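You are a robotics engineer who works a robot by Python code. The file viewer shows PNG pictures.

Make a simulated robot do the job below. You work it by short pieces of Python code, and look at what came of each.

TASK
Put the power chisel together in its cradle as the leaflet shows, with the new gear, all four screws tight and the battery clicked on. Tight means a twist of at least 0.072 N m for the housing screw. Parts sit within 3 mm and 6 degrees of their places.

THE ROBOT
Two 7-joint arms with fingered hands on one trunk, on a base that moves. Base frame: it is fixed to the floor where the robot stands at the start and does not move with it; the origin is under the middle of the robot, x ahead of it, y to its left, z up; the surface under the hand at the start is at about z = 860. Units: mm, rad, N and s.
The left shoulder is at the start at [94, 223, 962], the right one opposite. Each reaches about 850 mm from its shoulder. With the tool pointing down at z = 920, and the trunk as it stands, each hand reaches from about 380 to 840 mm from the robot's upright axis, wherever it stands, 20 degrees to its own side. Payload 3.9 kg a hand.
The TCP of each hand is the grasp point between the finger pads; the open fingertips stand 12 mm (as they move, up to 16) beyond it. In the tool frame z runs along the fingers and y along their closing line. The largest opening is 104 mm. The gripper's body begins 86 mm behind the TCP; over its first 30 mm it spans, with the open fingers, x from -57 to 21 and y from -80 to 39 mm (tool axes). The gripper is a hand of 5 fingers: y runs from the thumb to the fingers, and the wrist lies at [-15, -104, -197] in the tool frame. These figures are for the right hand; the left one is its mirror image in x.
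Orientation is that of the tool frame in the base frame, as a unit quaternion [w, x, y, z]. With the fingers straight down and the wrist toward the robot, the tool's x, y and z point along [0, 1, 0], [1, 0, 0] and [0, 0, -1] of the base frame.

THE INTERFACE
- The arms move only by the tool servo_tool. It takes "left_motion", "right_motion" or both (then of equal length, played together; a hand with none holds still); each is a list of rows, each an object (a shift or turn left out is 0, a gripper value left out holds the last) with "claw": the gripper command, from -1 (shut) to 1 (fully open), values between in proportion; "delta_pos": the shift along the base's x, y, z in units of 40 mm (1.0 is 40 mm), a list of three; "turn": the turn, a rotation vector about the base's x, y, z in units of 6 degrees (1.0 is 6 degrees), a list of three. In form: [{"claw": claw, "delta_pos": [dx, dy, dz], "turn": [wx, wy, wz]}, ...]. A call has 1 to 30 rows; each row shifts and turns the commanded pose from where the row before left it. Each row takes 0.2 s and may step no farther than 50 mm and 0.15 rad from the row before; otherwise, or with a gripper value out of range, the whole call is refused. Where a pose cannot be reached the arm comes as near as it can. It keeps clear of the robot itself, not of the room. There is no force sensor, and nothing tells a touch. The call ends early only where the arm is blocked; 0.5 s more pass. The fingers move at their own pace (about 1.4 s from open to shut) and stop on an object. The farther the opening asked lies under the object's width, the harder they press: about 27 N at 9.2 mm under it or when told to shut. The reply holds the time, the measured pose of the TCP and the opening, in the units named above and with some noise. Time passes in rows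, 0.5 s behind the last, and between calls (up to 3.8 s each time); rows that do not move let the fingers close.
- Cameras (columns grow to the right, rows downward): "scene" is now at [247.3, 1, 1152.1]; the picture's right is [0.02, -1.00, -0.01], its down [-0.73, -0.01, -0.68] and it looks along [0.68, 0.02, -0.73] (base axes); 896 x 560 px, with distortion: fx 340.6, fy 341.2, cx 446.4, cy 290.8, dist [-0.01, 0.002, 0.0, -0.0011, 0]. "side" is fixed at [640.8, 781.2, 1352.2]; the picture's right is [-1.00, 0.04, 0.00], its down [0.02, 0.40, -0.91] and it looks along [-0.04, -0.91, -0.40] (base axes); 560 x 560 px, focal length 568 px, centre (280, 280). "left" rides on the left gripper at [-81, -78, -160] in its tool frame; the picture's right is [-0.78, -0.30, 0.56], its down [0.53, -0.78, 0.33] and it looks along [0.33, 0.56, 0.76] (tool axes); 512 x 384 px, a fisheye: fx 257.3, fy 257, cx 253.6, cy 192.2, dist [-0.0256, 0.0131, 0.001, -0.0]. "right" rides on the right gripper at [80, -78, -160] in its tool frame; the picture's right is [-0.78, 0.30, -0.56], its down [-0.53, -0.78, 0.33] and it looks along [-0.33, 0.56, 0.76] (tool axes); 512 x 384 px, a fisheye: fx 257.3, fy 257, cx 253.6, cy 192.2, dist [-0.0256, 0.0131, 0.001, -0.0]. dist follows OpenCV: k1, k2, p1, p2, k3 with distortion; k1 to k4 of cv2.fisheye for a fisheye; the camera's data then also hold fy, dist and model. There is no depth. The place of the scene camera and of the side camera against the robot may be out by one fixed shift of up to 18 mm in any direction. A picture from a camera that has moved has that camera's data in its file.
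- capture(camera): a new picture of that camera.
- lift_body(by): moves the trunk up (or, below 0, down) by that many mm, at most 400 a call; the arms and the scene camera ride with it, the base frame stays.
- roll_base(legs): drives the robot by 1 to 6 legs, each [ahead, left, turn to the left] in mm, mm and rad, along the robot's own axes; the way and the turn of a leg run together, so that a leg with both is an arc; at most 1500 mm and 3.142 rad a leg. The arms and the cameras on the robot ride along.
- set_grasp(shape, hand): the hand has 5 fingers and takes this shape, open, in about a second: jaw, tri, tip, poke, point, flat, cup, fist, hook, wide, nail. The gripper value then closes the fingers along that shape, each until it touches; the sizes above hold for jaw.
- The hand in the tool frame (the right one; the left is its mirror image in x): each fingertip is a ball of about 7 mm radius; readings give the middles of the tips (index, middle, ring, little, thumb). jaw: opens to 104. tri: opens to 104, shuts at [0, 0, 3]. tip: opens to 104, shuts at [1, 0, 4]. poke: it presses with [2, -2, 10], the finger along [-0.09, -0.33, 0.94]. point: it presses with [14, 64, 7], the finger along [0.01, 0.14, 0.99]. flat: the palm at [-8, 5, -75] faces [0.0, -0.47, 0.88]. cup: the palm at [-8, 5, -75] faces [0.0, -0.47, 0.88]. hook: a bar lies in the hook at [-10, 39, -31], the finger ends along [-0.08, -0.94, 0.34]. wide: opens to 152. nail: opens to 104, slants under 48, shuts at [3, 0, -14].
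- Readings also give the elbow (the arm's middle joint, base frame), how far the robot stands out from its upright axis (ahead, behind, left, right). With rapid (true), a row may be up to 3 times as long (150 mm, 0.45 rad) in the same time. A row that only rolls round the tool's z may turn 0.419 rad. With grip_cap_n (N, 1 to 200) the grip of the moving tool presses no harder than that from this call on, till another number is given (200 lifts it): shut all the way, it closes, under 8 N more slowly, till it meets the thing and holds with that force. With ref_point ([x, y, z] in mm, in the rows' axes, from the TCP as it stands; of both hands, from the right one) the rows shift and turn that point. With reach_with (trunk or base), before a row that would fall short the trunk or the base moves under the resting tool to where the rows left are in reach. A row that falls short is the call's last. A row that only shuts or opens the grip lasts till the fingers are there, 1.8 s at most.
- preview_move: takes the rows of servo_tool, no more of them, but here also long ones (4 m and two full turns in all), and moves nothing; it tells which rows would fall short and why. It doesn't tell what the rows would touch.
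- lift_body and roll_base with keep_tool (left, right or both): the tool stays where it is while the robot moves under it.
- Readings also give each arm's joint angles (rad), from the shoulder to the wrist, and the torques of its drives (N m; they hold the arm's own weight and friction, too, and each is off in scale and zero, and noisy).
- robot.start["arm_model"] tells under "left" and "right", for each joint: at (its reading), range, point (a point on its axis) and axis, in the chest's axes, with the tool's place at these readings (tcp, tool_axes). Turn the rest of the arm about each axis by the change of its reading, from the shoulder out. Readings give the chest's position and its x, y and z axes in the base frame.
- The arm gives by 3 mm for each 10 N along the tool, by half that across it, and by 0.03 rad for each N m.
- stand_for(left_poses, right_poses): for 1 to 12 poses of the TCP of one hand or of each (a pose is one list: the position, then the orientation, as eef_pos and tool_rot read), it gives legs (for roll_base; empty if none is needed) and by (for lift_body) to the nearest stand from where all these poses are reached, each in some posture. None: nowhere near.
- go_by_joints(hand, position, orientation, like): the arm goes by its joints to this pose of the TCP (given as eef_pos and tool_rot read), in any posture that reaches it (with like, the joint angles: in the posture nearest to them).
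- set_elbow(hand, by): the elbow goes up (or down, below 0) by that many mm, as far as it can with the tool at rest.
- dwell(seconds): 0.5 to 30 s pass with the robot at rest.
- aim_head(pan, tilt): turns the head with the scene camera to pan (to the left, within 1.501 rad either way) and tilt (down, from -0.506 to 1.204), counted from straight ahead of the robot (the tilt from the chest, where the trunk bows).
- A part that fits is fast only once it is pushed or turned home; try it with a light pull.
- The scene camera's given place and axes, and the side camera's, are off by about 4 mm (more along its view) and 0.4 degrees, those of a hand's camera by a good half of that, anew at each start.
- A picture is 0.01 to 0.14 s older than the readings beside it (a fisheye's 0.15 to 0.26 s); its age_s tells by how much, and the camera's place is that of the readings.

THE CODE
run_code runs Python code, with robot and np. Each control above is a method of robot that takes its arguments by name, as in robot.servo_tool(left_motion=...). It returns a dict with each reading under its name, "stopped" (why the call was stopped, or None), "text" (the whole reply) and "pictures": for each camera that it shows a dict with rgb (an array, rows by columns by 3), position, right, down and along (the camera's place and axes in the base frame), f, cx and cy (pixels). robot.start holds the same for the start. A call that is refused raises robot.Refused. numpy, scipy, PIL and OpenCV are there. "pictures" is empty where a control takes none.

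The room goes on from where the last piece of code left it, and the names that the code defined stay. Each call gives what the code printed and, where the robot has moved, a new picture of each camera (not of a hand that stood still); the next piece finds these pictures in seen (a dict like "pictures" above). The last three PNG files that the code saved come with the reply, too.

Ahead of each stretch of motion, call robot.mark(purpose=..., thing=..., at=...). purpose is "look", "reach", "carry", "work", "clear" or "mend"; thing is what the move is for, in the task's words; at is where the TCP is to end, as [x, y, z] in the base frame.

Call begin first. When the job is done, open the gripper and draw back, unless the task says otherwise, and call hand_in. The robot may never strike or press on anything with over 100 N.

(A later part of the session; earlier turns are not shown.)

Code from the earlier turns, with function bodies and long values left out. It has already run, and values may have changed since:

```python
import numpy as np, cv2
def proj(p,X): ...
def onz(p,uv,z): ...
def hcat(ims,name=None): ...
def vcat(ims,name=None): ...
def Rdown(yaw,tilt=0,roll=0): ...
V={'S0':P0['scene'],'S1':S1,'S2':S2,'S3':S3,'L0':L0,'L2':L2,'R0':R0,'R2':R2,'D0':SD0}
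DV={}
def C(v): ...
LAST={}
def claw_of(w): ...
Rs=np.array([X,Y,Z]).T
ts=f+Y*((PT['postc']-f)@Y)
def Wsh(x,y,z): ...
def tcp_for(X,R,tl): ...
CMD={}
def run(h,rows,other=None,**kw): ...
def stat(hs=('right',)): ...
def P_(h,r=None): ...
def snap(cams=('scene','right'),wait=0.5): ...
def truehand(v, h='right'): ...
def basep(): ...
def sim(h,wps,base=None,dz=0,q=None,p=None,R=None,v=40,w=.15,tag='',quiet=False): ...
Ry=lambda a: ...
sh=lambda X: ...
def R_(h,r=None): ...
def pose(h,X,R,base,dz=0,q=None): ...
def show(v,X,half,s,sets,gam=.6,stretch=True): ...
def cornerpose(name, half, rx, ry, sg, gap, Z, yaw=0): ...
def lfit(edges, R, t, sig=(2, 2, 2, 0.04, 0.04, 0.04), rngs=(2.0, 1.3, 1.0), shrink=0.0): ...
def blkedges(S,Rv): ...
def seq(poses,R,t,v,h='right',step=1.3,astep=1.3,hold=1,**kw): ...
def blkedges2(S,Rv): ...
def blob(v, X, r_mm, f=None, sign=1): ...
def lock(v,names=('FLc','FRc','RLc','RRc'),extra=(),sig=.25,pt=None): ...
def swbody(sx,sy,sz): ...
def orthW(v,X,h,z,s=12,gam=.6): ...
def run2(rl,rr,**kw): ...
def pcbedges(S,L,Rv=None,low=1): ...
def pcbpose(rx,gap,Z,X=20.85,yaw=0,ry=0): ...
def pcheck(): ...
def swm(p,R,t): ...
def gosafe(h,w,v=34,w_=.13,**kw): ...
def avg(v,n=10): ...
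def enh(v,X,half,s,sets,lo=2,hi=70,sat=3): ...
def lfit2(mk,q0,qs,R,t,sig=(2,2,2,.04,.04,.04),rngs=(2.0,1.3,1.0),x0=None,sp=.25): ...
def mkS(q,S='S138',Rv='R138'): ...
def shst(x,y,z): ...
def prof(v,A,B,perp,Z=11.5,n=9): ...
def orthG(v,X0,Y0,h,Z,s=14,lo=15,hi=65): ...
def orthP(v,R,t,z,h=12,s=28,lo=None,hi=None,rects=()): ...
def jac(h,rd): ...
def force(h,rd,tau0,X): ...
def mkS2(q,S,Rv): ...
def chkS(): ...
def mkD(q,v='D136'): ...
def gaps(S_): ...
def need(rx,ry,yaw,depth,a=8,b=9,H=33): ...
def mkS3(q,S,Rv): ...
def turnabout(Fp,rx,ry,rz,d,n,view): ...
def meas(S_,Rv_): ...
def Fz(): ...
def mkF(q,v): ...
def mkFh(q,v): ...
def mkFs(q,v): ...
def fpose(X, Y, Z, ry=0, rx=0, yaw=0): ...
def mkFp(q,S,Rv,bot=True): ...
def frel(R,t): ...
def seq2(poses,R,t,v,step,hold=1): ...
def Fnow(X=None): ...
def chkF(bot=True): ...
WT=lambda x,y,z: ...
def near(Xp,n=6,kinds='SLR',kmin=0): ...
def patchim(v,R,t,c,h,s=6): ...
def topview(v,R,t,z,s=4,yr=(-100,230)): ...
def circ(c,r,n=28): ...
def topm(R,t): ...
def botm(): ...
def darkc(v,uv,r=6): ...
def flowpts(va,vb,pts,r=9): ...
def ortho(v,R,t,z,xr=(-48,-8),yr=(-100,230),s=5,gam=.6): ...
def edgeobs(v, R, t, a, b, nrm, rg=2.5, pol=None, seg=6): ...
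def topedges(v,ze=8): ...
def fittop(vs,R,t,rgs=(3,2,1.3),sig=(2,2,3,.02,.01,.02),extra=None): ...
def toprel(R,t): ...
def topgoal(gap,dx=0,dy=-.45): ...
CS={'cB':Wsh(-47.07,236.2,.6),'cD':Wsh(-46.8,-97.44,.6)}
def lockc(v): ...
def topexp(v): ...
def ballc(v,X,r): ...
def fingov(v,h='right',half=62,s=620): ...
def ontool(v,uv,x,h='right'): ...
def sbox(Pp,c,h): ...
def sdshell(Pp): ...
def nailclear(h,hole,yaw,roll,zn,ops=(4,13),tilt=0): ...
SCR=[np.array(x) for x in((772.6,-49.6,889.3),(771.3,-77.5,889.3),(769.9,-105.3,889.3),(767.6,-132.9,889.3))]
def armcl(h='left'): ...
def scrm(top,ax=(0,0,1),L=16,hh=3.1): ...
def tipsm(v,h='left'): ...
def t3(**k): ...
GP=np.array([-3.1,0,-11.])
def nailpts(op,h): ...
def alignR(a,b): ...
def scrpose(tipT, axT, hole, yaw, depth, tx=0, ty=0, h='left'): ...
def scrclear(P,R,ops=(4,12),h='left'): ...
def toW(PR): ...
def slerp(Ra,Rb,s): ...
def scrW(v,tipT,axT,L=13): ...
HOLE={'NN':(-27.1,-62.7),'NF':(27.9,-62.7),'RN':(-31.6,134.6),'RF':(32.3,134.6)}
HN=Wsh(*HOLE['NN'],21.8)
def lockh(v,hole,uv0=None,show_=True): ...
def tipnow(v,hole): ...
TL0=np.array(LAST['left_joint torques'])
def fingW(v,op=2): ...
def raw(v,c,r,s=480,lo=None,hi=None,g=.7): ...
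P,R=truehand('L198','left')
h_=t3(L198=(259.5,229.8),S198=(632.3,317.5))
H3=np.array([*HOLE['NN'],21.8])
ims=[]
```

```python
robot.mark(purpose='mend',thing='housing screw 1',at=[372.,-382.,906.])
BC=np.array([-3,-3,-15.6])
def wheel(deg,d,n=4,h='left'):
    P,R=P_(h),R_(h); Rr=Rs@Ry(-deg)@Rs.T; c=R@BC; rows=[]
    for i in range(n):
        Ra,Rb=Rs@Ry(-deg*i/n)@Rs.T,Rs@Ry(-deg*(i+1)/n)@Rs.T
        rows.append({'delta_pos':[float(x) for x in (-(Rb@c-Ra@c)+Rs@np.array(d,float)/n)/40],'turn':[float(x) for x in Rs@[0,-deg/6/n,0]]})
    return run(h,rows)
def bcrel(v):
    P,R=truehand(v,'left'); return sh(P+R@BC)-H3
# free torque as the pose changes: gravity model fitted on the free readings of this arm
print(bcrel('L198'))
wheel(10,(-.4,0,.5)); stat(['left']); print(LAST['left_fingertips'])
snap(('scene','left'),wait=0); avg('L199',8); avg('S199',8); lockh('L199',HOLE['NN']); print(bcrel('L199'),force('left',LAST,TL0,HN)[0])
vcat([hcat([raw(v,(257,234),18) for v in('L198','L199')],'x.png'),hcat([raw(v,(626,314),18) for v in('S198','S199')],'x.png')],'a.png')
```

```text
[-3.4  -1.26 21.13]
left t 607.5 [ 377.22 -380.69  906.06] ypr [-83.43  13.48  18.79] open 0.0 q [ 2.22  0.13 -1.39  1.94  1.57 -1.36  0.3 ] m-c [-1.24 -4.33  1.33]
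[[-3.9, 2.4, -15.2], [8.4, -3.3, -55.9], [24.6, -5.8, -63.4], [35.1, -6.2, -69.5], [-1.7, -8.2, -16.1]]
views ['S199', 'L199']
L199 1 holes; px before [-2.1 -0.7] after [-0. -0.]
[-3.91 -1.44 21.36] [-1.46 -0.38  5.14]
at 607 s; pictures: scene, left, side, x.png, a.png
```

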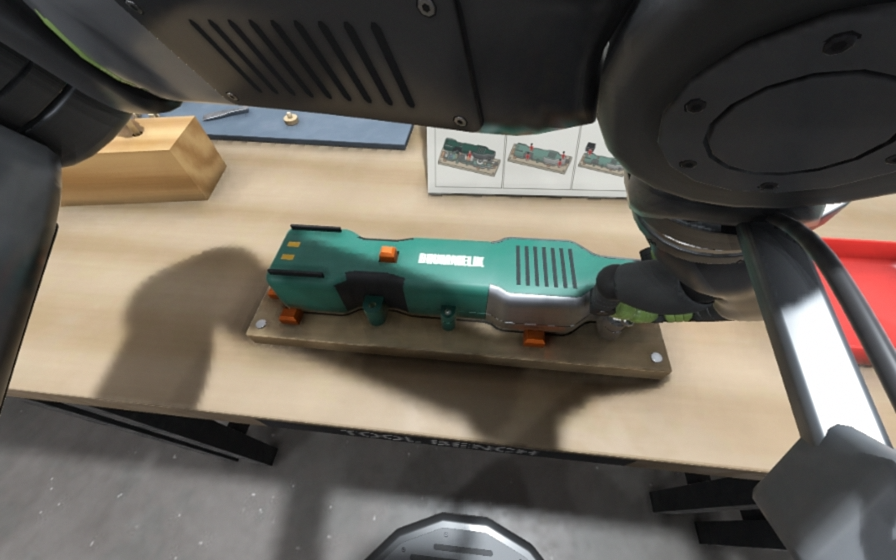

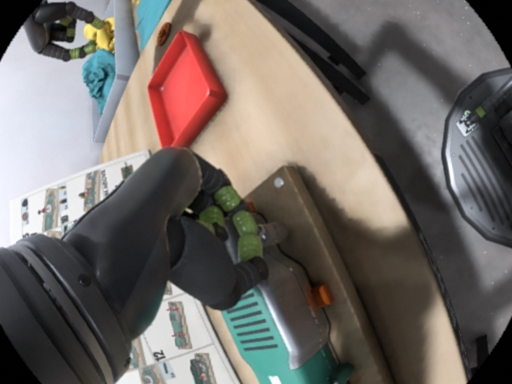

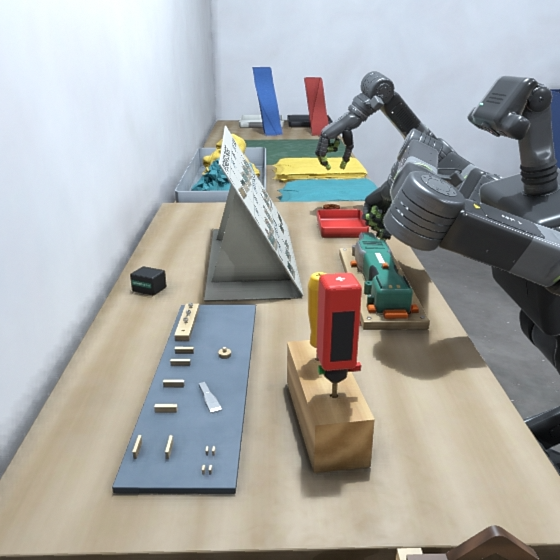

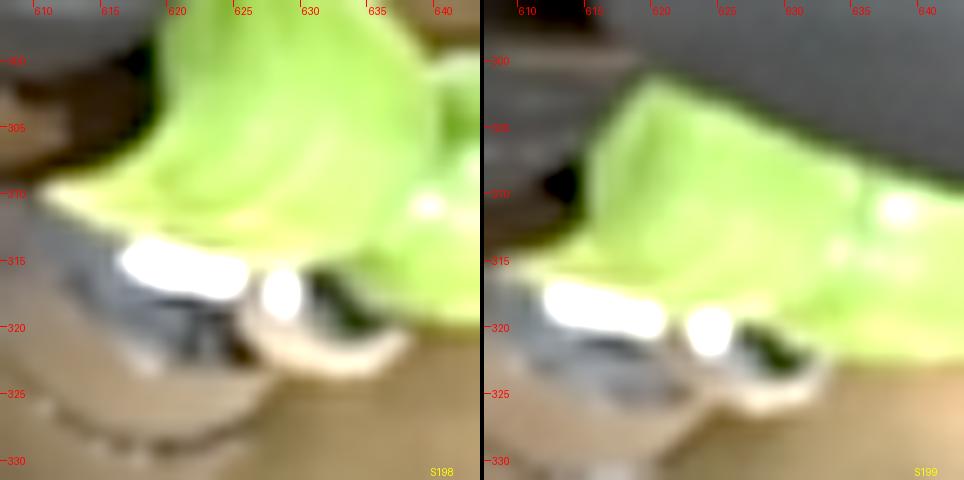

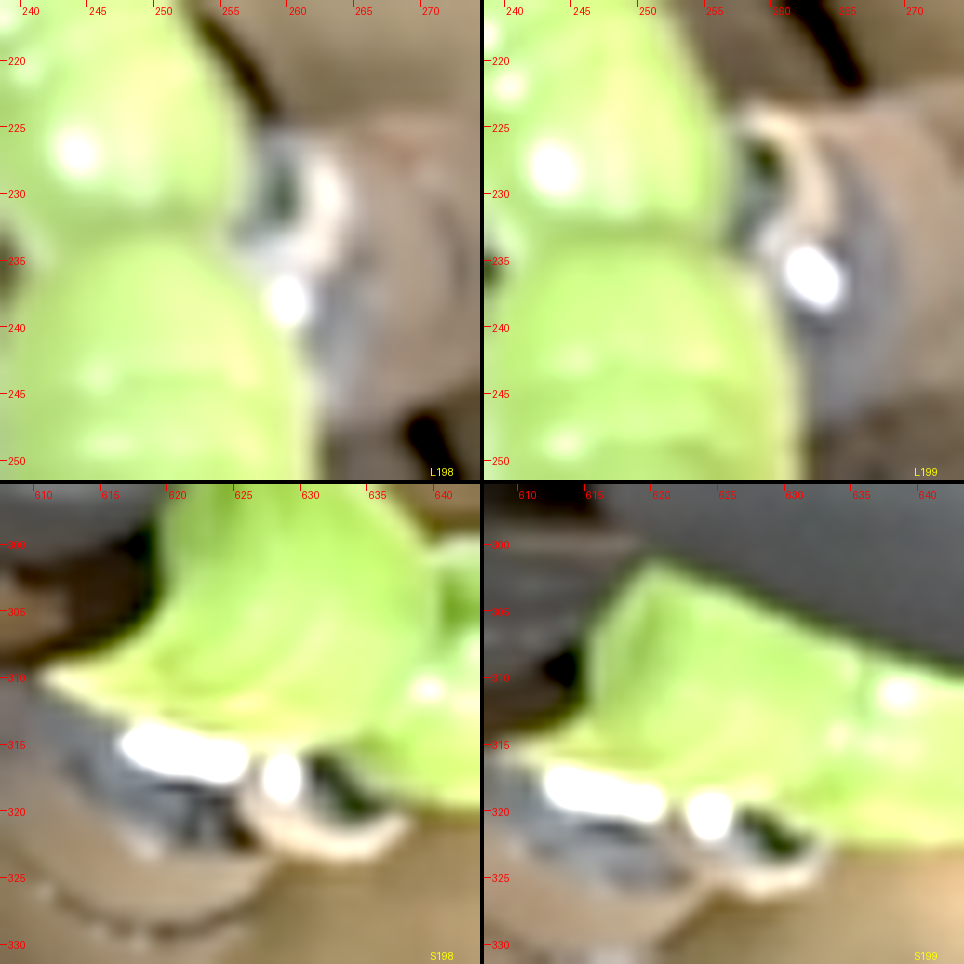

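```python
avg('L199',12); avg('S199',12)
def side(nm,like):
    p=dict(robot.capture(camera='side')['pictures']['side']); p['cam']='side'; p['st']=0; p['rd']=V[like]['rd']; V[nm]=p; avg(nm,20)
side('D199','L199')
for v in('L199','S199'): d=sh(C(v)['position'])-H3; print(v,d,d/np.linalg.norm(d),proj(C(v),HN))
print([ (blob(v,X,4)-proj(C(v),X)).round(2) for v in('S199',) for X in CS.values()])
hd=dict(L198=(259.6,230),L199=(258.8,228.7),S198=(632.5,318),S199=(628.2,321.3)); X=t3(**hd); print('head',sh(X)-H3,[(proj(C(v),X)-u).round(1) for v,u in hd.items()])
tp=dict(L198=(260,239.5),L199=(264,237.7),S198=(618.3,314.8),S199=(613.7,318)); X2=t3(**tp); print('shank end',sh(X2)-H3,[(proj(C(v),X2)-u).round(1) for v,u in tp.items()],np.linalg.norm(X-X2))
ax=(X-X2)/np.linalg.norm(X-X2)
hcat([show(v,HN+[0,0,6],hf,620,[((255,255,0),[circ(HN,2.4),circ(HN,8,60)]),((255,0,255),scrm(X,ax,L=np.linalg.norm(X-X2)-3.1))],gam=.6) for v,hf in(('L199',15),('S199',15),('D199',35))],'a.png')
```

```text
L199 [-130.69   31.03  145.73] [-0.66  0.16  0.74] [262.96 234.3 ]
S199 [-147.47  112.54  236.57] [-0.49  0.37  0.79] [617.26 318.93]
[array([-0.21, -0.14]), array([0.16, 0.01])]
head [-8.51 -2.2  11.  ] [array([-1.1, -0.3]), array([0.4, 0.7]), array([0.3, 0.5]), array([-0.3,  0.3])]
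shank end [0.4  2.77 0.4 ] [array([ 0.2, -0.2]), array([-0.3,  0.1]), array([-0.3, -0.1]), array([ 0.1, -0. ])] 14.710540438746571
at 607 s; pictures: a.png
```

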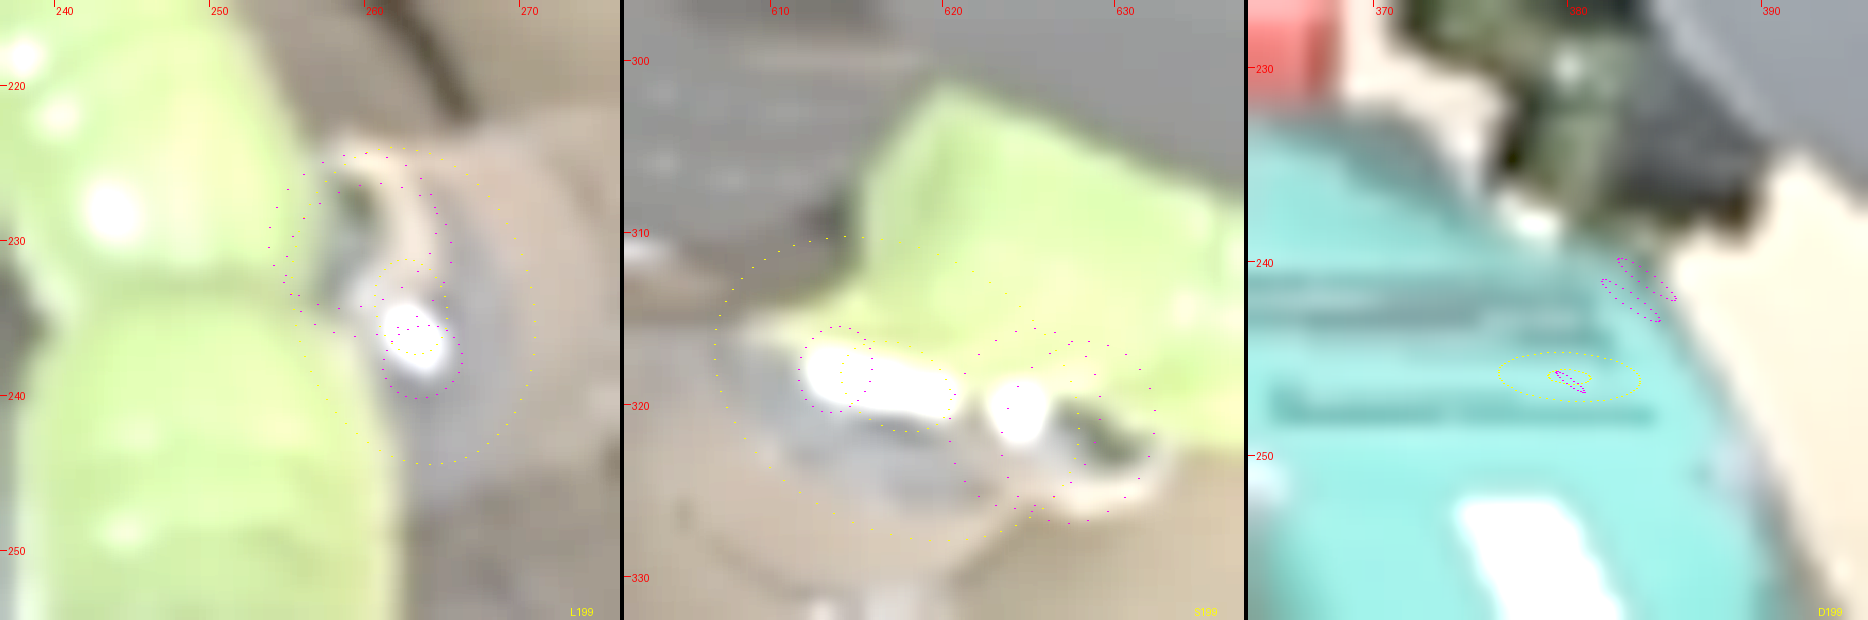

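```python
run('left',[shst(.9,.35,.35)]*4); stat(['left']); print(LAST['left_fingertips'])
snap(('scene','left'),wait=0); avg('L200',8); avg('S200',8); lockh('L200',HOLE['NN']); print(bcrel('L200'),force('left',LAST,TL0,HN)[0])
vcat([hcat([raw(v,(257,234),18) for v in('L199','L200')],'x.png'),hcat([raw(v,tuple(int(x) for x in proj(C(v),HN)+[4,-2]),18) for v in('S199','S200')],'x.png')],'a.png')
```

```text
left t 608.6 [ 381.81 -379.99  907.28] ypr [-83.48  13.45  18.84] open 0.0 q [ 2.22  0.13 -1.39  1.94  1.57 -1.36  0.29] m-c [-0.28 -4.96  1.16]
[[-3.9, 2.4, -15.2], [8.4, -3.3, -55.9], [24.6, -5.8, -63.4], [35.1, -6.2, -69.5], [-1.7, -8.2, -16.1]]
views ['S200', 'L200']
L200 1 holes; px before [ 0.2 -1.8] after [ 0. -0.]
[-0.96 -0.66 21.45] [-2.12 -0.64  5.07]
at 609 s; pictures: scene, left, side, x.png, a.png
```

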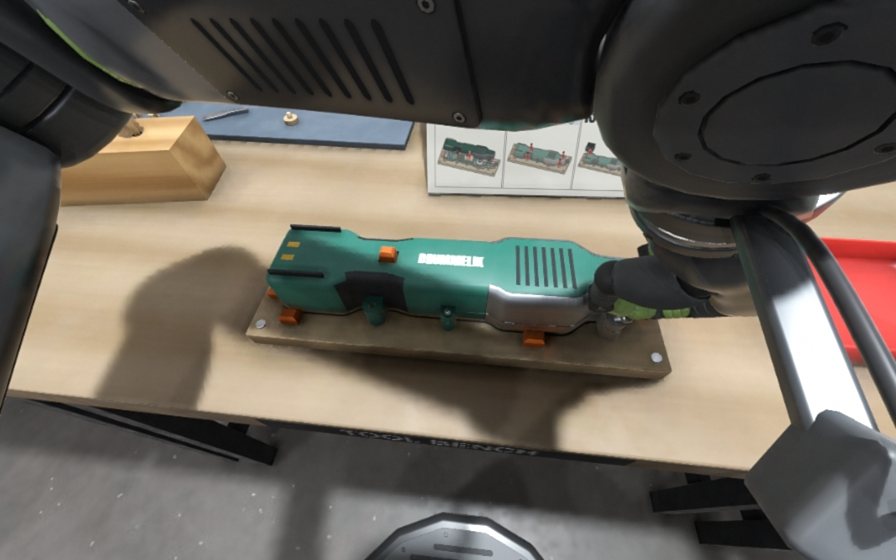

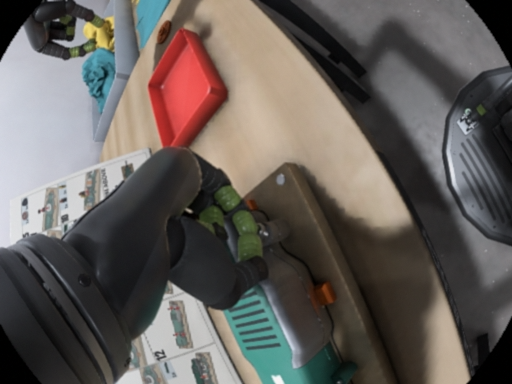

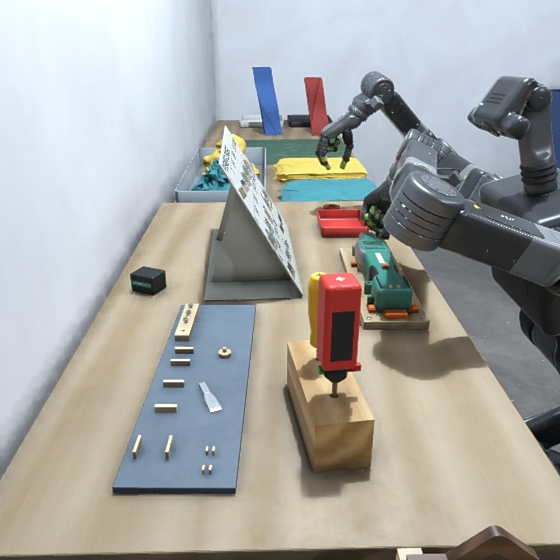

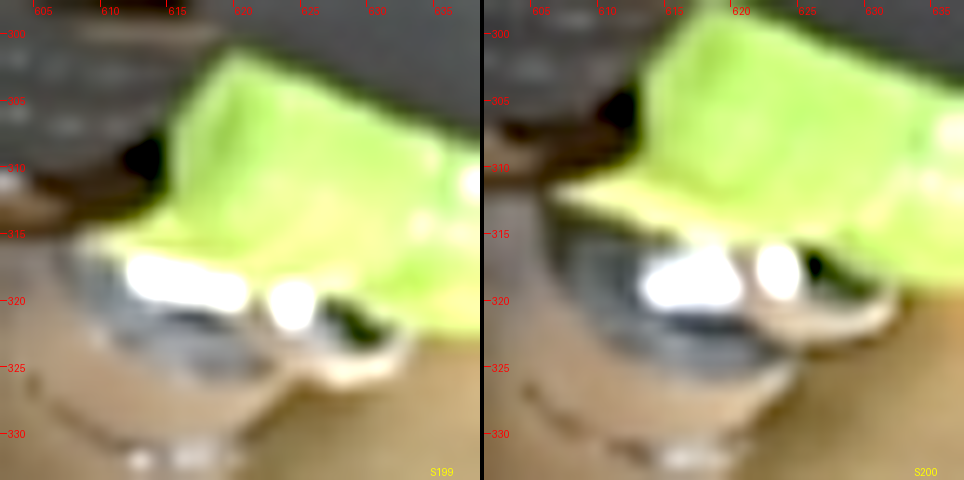

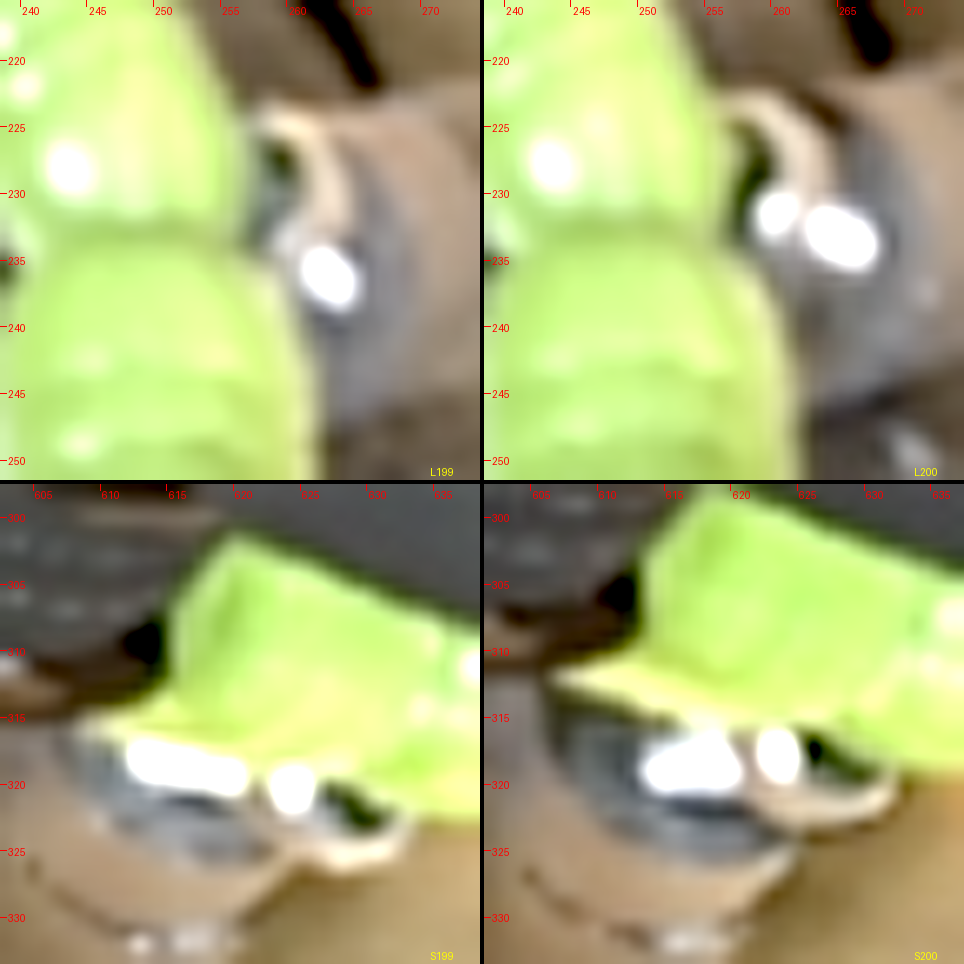

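```python
hd=dict(L200=(258,228.3),S200=(626.5,317.8)); X=t3(**hd); print('head',sh(X)-H3)
P,R=truehand('L200','left'); Pp,Rr,nm=nailpts(-3,'left'); d=sdshell(sh(P)+Pp@(Rs.T@R).T+[3.5-1.4,1.3,0])-Rr; print([(nm[k],round(d[k],1)) for k in np.argsort(d)[:5]])
run('left',[shst(.9,.4,-.05)]*4); stat(['left']); print(LAST['left_fingertips'])
snap(('scene','left'),wait=0); avg('L201',8); avg('S201',8); lockh('L201',HOLE['NN']); print(bcrel('L201'),force('left',LAST,TL0,HN)[0])
vcat([hcat([raw(v,(260,232),18) for v in('L200','L201')],'x.png'),hcat([raw(v,tuple(int(x) for x in proj(C(v),HN)+[4,-2]),18) for v in('S200','S201')],'x.png')],'a.png')
```

```text
head [-4.7  -2.53 10.6 ]
[('t0.0', np.float64(1.5)), ('t0.8', np.float64(1.7)), ('i0.0', np.float64(1.7)), ('t1.0', np.float64(1.8)), ('t1.0', np.float64(1.8))]
left t 609.8 [ 384.79 -377.73  906.77] ypr [-83.35  13.66  18.96] open 0.0 q [ 2.21  0.14 -1.39  1.93  1.57 -1.36  0.27] m-c [-0.94 -4.23  0.84]
[[-5.7, 2.4, -14.3], [8.0, -2.7, -56.6], [25.1, -3.8, -64.6], [35.1, -6.2, -69.5], [-2.7, -6.6, -16.0]]
views ['S201', 'L201']
L201 1 holes; px before [-1.4 -1.5] after [-0. -0.]
[ 2.89  1.34 21.68] [-3.38 -1.04  6.09]
at 610 s; pictures: scene, left, side, x.png, a.png
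```

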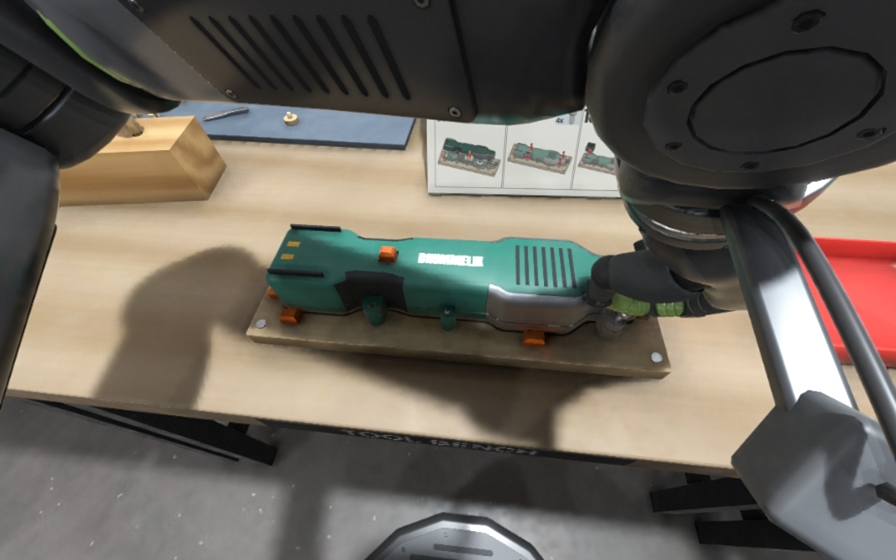

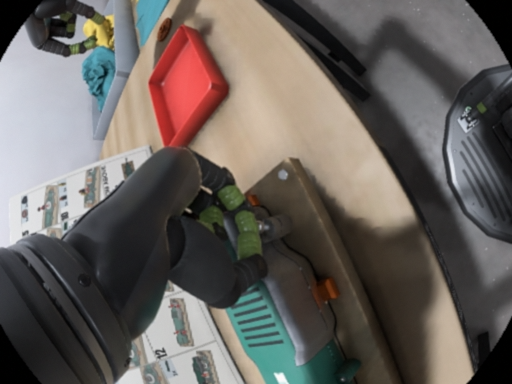

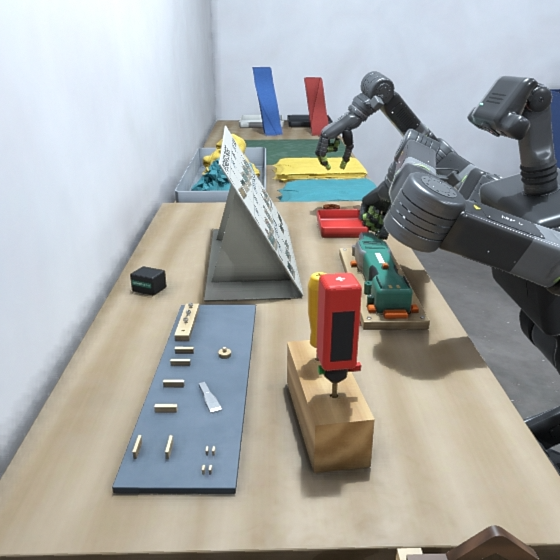

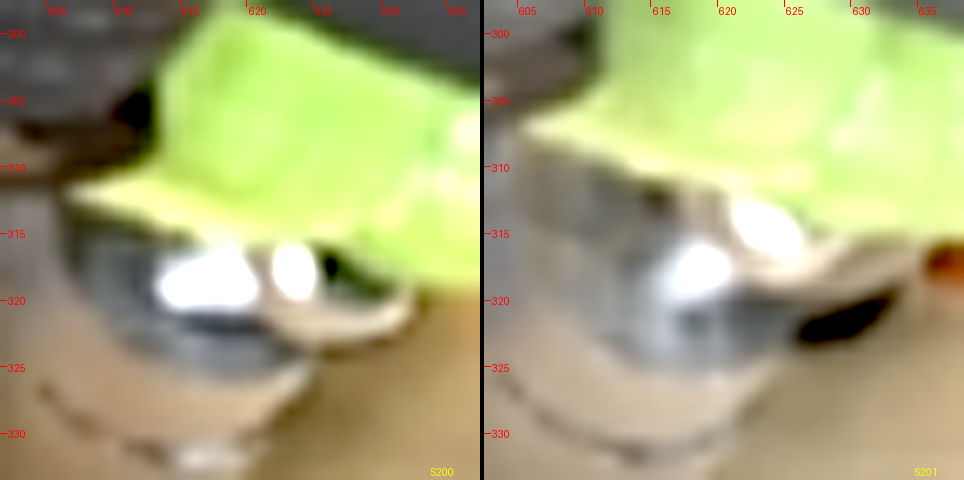

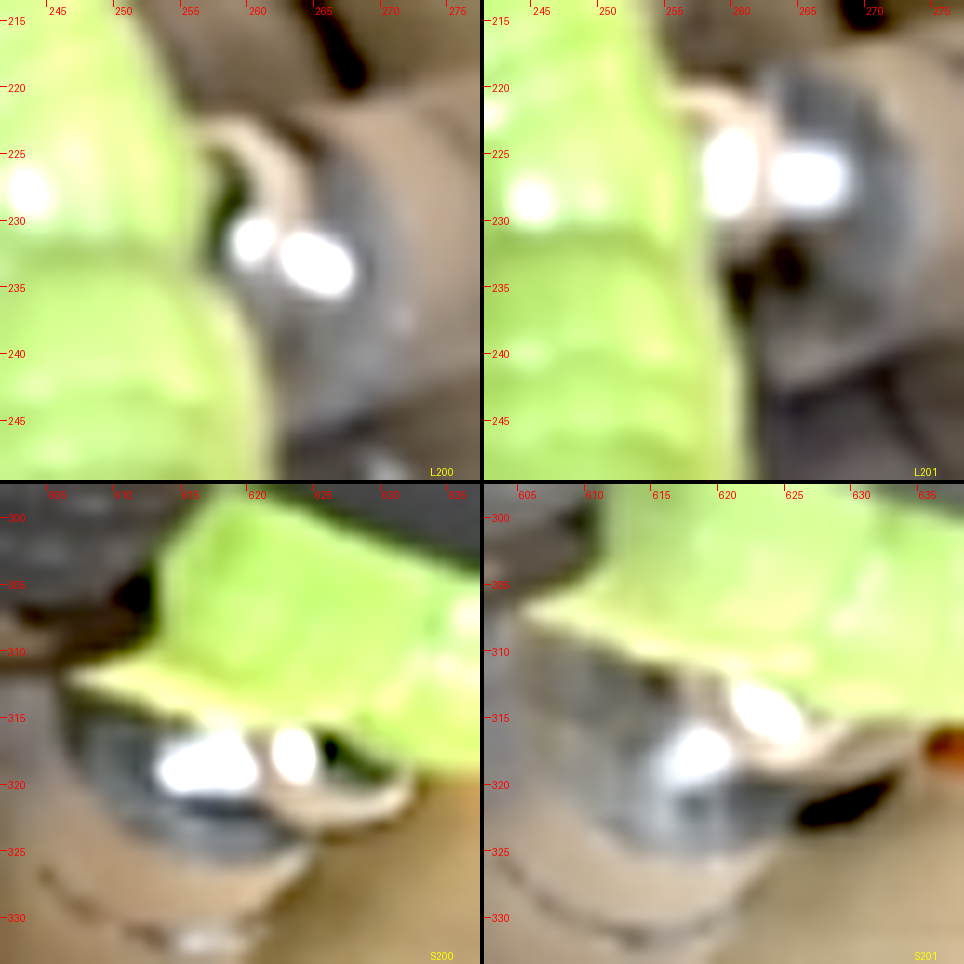

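```python
avg('L201',10); avg('S201',10)
def ovl(top,tip,vs,hf=14,s=620,ear=(1.3,.5)):
    top=Wsh(*(H3+top)); tip=Wsh(*(H3+tip)); ax=(top-tip)/np.linalg.norm(top-tip); E=Wsh(*(H3+[ear[0],ear[1],0]))
    return hcat([show(v,HN+[0,0,6],hf,s,[((255,255,0),[circ(E,2.4),circ(E,8,60)]),((255,0,255),scrm(top,ax,L=np.linalg.norm(top-tip)-3.1))],gam=.7) for v in vs],'a.png')
for hd in(dict(L201=(256.5,226),S201=(625,312.5)),dict(L201=(257,226),S201=(625,313.5))):
    X=t3(**hd); print('head',sh(X)-H3,[(proj(C(v),X)-u).round(1) for v,u in hd.items()])
ovl(np.array([-1.3,-1,12.]),np.array([1.5,.7,-3]),('L201','S201'),s=800)
print(LAST['left_joint torques'])
```

```text
head [ 0.81 -2.83  9.3 ] [array([0.5, 0.1]), array([ 0.3, -0.4])]
head [-0.6  -2.35 10.2 ] [array([0.7, 0.1]), array([ 0.5, -0.4])]
[12.81, 3.83, 4.11, -2.72, -0.55, -0.21, -0.36]
at 610 s; pictures: a.png
```

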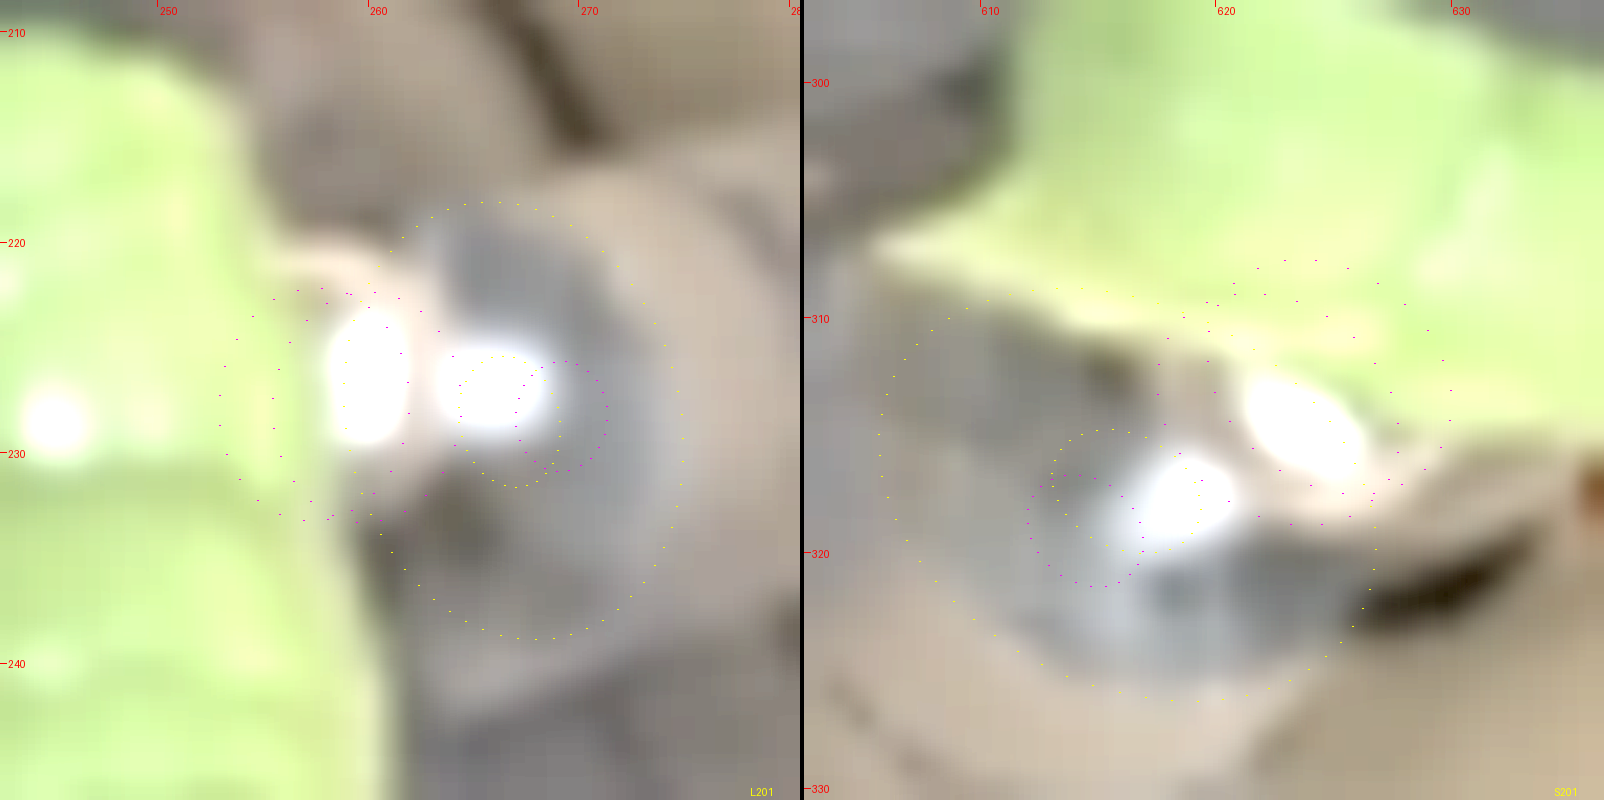

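```python
run('left',[shst(0,.2,1),shst(0,.1,1.2),shst(0,0,1.5),shst(0,0,3),shst(0,0,5)]); stat(['left']); print(LAST['left_fingertips'])
snap(('scene','left')); avg('L202',10); avg('S202',10); lockh('L202',HOLE['NN']); print(bcrel('L202'),force('left',LAST,TL0,HN)[0])
hcat([show(v,HN+[0,0,6],16,800,[((255,255,0),[circ(HN,2.4),circ(HN,8,60)])],gam=.7) for v in('L202','S202')],'a.png')
```

```text
left t 611.3 [ 385.53 -375.04  916.58] ypr [-83.39  13.6   18.85] open 0.0 q [ 2.23  0.14 -1.37  1.92  1.59 -1.38  0.26] m-c [-0.2  -1.84 -1.05]
[[-5.7, 2.4, -14.3], [8.0, -2.7, -56.6], [25.1, -3.8, -64.6], [35.1, -6.2, -69.5], [-2.0, -4.8, -16.5]]
views ['S202', 'L202']
L202 1 holes; px before [-1.2 -2.5] after [-0.  -0.1]
[ 3.13  3.11 31.48] [-1.02  0.7   1.23]
at 612 s; pictures: scene, left, side, a.png
```

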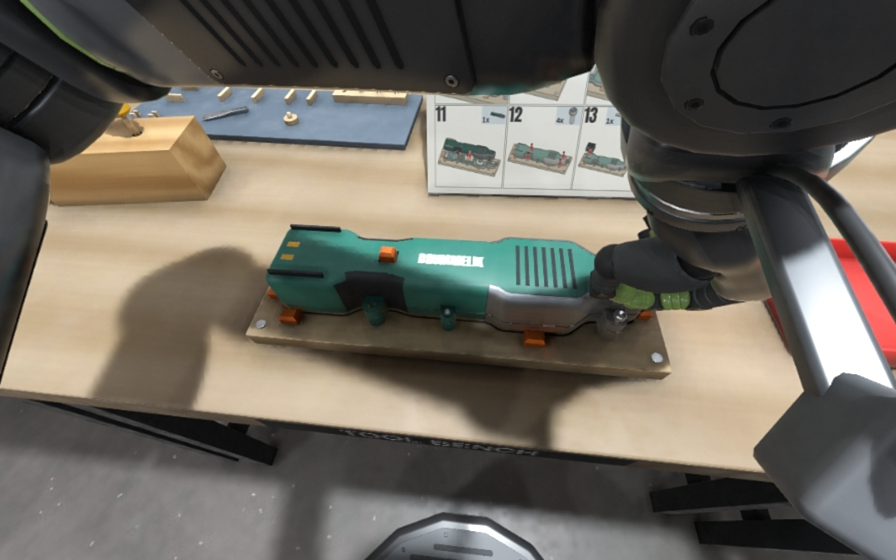

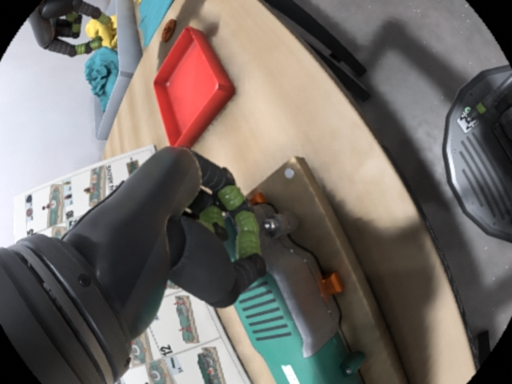

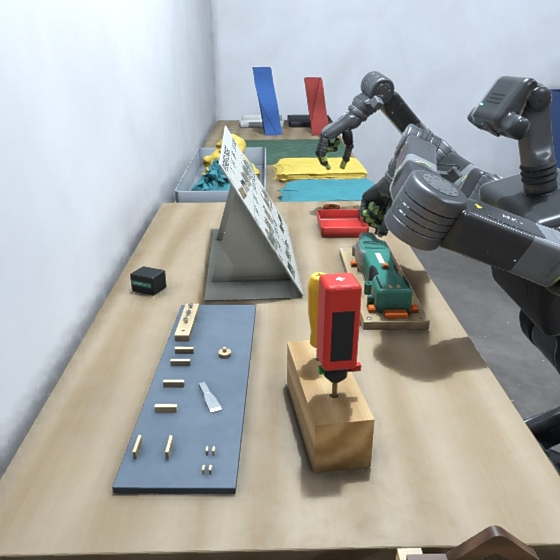

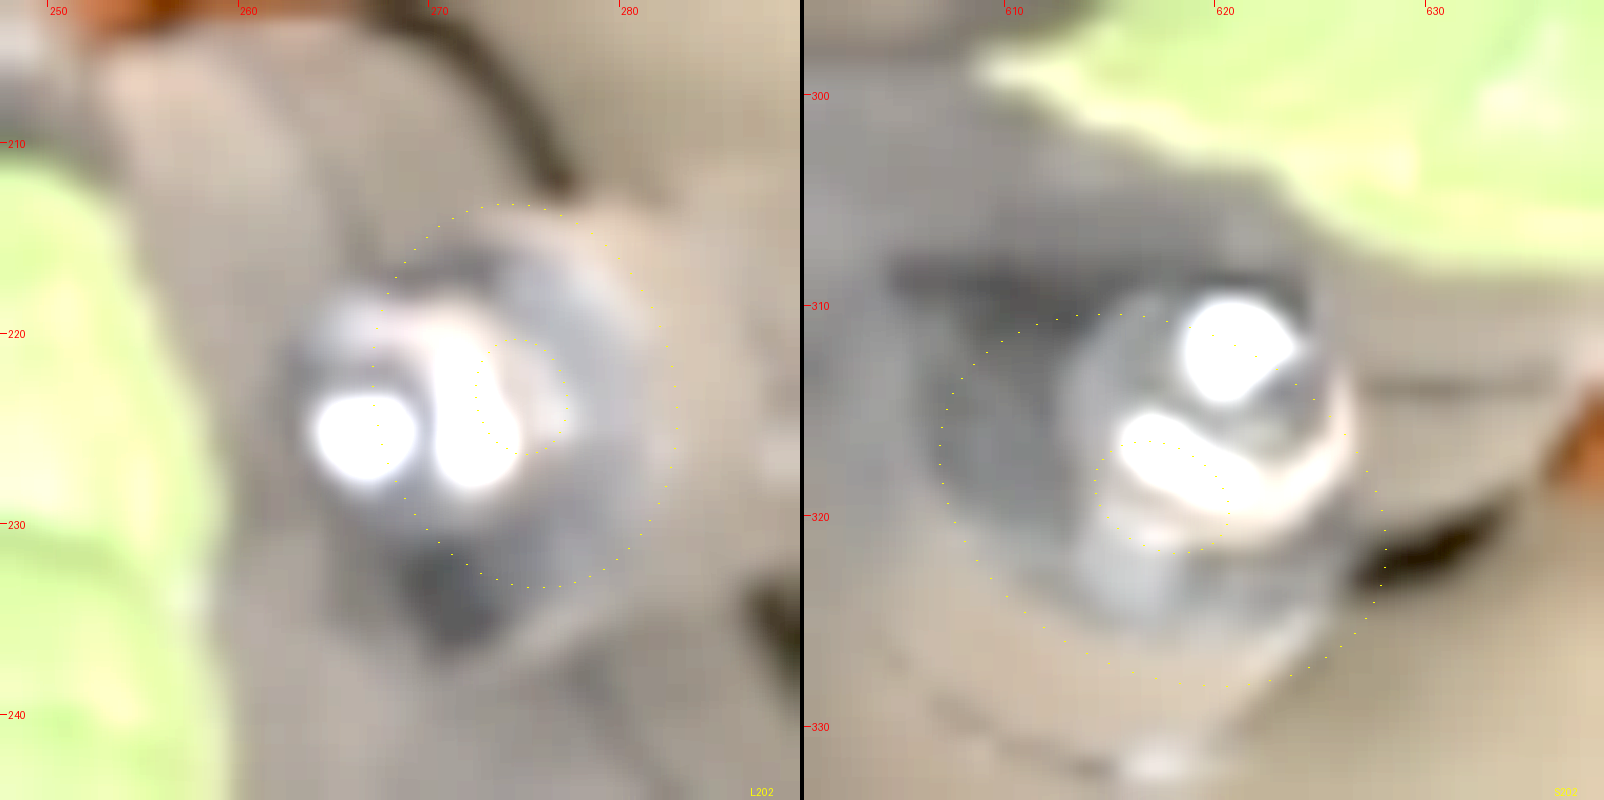

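```python
X=t3(L202=(267.7,224),S202=(620.8,314)); print('head',sh(X)-H3)
tipT=np.array([-2.3,2.5,8.9]); hc=np.array([-2.9,-.8,-4.7]); axT=(hc-tipT)/np.linalg.norm(hc-tipT)
for k in('NF','RN','RF'):
    hole=HOLE[k]; sg=np.sign(hole[0])
    for tx,ty in((0,0),(5,0),(5,-4),(5,4),(9,0),(8,-5),(8,5)):
        c=sorted([(scrclear(*scrpose(tipT,axT,hole,yw,3.2,sg*tx,ty),ops=(1,9)),yw) for yw in range(-150,-29,3)],reverse=True); print(k,tx,ty,c[:3])
qL=np.array(LAST['left_joint angles'])
for i in(1,2,3):
    for yw in(-30,-45):
        R=Rdown(yw,0,2); r=pose('left',tcp_for(SCR[i],R,GP),R,basep()[:2],q=qL); print(' scr',i,yw,'e %.3f m %.2f j%d'%(r['e'],r['m'],r['j']),np.round(r['cl'][0]),r['cl'][1:],r['q'].round(2))
```

```text
head [ 2.08 -1.2   5.2 ]
NF 0 0 [((2.2, 'i0.7'), -99), ((1.7, 't0.7'), -96), ((1.2, 'i0.7'), -102)]
NF 5 0 [((3.7, 't0.8'), -99), ((3.0, 't0.8'), -96), ((2.9, 'i0.7'), -102)]
NF 5 -4 [((5.0, 'i0.5'), -96), ((4.6, 't0.7'), -93), ((4.1, 'i0.5'), -99)]
NF 5 4 [((2.1, 't0.8'), -102), ((1.5, 'i0.8'), -105), ((1.2, 't0.8'), -99)]
NF 9 0 [((4.6, 't0.8'), -99), ((4.2, 'i0.5'), -102), ((3.9, 't0.8'), -96)]
NF 8 -5 [((6.0, 'i0.3'), -96), ((5.9, 't0.7'), -93), ((5.4, 't0.7'), -90)]
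NF 8 5 [((2.4, 't0.8'), -102), ((2.4, 'i0.8'), -105), ((1.4, 't0.8'), -99)]
RN 0 0 [((-2.8, 'm1.0'), -105), ((-3.0, 't0.5'), -108), ((-3.2, 't0.5'), -111)]
RN 5 0 [((-1.6, 't0.5'), -111), ((-1.7, 't1.0'), -108), ((-1.8, 't0.5'), -114)]
RN 5 -4 [((-0.2, 'r1.0'), -111), ((-0.4, 'r1.0'), -114), ((-0.8, 't0.3'), -117)]
RN 5 4 [((-0.8, 'm1.0'), -87), ((-1.5, 'i1.2'), -84), ((-1.6, 't1.0'), -90)]
RN 9 0 [((-0.5, 't0.5'), -114), ((-0.6, 't0.5'), -117), ((-0.7, 't0.5'), -120)]
RN 8 -5 [((-0.1, 'r1.0'), -123), ((-0.2, 'r1.0'), -111), ((-0.3, 'm1.0'), -108)]
RN 8 5 [((0.2, 'm1.0'), -87), ((-0.2, 'i1.2'), -84), ((-0.4, 't0.7'), -90)]
RF 0 0 [((-1.7, 't1.0'), -87), ((-1.7, 'i1.2'), -90), ((-2.5, 't1.0'), -84)]
RF 5 0 [((0.7, 't1.0'), -87), ((0.1, 'i1.0'), -90), ((-0.4, 't1.0'), -84)]
RF 5 -4 [((2.1, 't1.0'), -84), ((1.6, 'i1.0'), -87), ((1.5, 't1.0'), -81)]
RF 5 4 [((0.3, 'i1.0'), -90), ((-0.9, 't1.0'), -87), ((-1.2, 'i1.0'), -93)]
RF 9 0 [((2.8, 't1.0'), -87), ((1.6, 't1.0'), -84), ((1.5, 'i1.0'), -90)]
RF 8 -5 [((3.9, 'i0.8'), -84), ((3.2, 't1.0'), -81), ((2.7, 't1.0'), -78)]
RF 8 5 [((1.1, 't0.7'), -90), ((0.2, 't0.7'), -87), ((-0.1, 'i1.0'), -93)]
 scr 1 -30 e 0.000 m 0.61 j4 53.0 ('ydrv', 'fore') [ 1.98  0.37 -1.38  0.65  1.58 -1.17 -0.27]
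 scr 1 -45 e 0.000 m 0.21 j4 66.0 ('ydrv', 'fore') [ 2.    0.21 -1.3   0.24  1.74 -1.28 -0.79]
 scr 2 -30 e 0.000 m 0.64 j4 43.0 ('leafL', 'cam') [ 1.98  0.34 -1.39  0.68  1.56 -1.16 -0.21]
 scr 2 -45 e 0.000 m 0.33 j4 72.0 ('leafL', 'cam') [ 1.99  0.22 -1.31  0.36  1.72 -1.25 -0.68]
 scr 3 -30 e 0.000 m 0.67 j4 15.0 ('leafL', 'cam') [ 1.98  0.31 -1.4   0.7   1.54 -1.15 -0.14]
 scr 3 -45 e 0.000 m 0.40 j4 45.0 ('leafL', 'cam') [ 1.98  0.21 -1.32  0.43  1.7  -1.23 -0.6 ]
at 612 s; pictures: none, as the robot has not moved
```

```python
def toscrew(i,yaw,via,hov=17):
    Rk=Rdown(yaw,0,1); pk=tcp_for(SCR[i]+[0,0,hov],Rk,GP); R0=CMD['left'][1]; n=len(via)+1
    w=[(np.array(p,float),slerp(R0,Rk,s),c) for p,s,c in via]+[(pk+[-8,6,12],Rk,None),(pk+[0,3,-1],Rk,None)]
    sim('left',w); return w,Rk,pk
p=CMD['left'][0]
w,Rk,pk=toscrew(1,-35,[(p+[0,8,32],.05,None),((430,-280,975),.3,claw_of(18)),((540,-110,975),.7,None),((690,-65,945),.95,None)])
robot.mark(purpose='reach',thing='housing screw 2',at=[float(x) for x in pk-[0,0,18]])
gosafe('left',w,v=40,w_=.13); stat(['left']); print(armcl())
snap(('scene','left','side')); avg('L203',6); avg('S203',8)
hcat([show(v,SCR[1]+[0,0,6],26,640,[((255,0,255),scrm(SCR[1],L=5.2)),((255,255,0),tipsm(v))],gam=.7) for v in('L203','S203')],'b.png')
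vcat([ortho('S186',Rs,ts,13.8,xr=(-52,-8)),ortho('S203',Rs,ts,13.8,xr=(-52,-8)),ortho('S186',Rs,ts,47.3,xr=(-35,35)),ortho('S203',Rs,ts,47.3,xr=(-35,35))],'a.png')
```

```text
rows 15 ikerr 0.000 margin (0.45, 4, 14) {'ydrv': (41, 'fore', 13)} q [ 2.    0.31 -1.31  0.48  1.63 -1.24 -0.46] elbow [ 401.   26. 1019.]
rows 17 err [-0.52 -2.66  0.85] [-0.03  0.16 -0.17] meas-cmd [-0.52 -2.66  0.85] [-0.03  0.16 -0.17]
left t 615.6 [772.67 -74.46 895.21] ypr [-35.17   0.12   0.89] open 18.0 q [ 2.    0.32 -1.28  0.5   1.6  -1.25 -0.45] m-c [-0.52 -2.66  0.85]
[(55, 'ydrv', 'fore'), (92, 'block', 'fore')]
views ['S203', 'L203', 'D203']
at 616 s; pictures: scene, left, side, b.png, a.png
```

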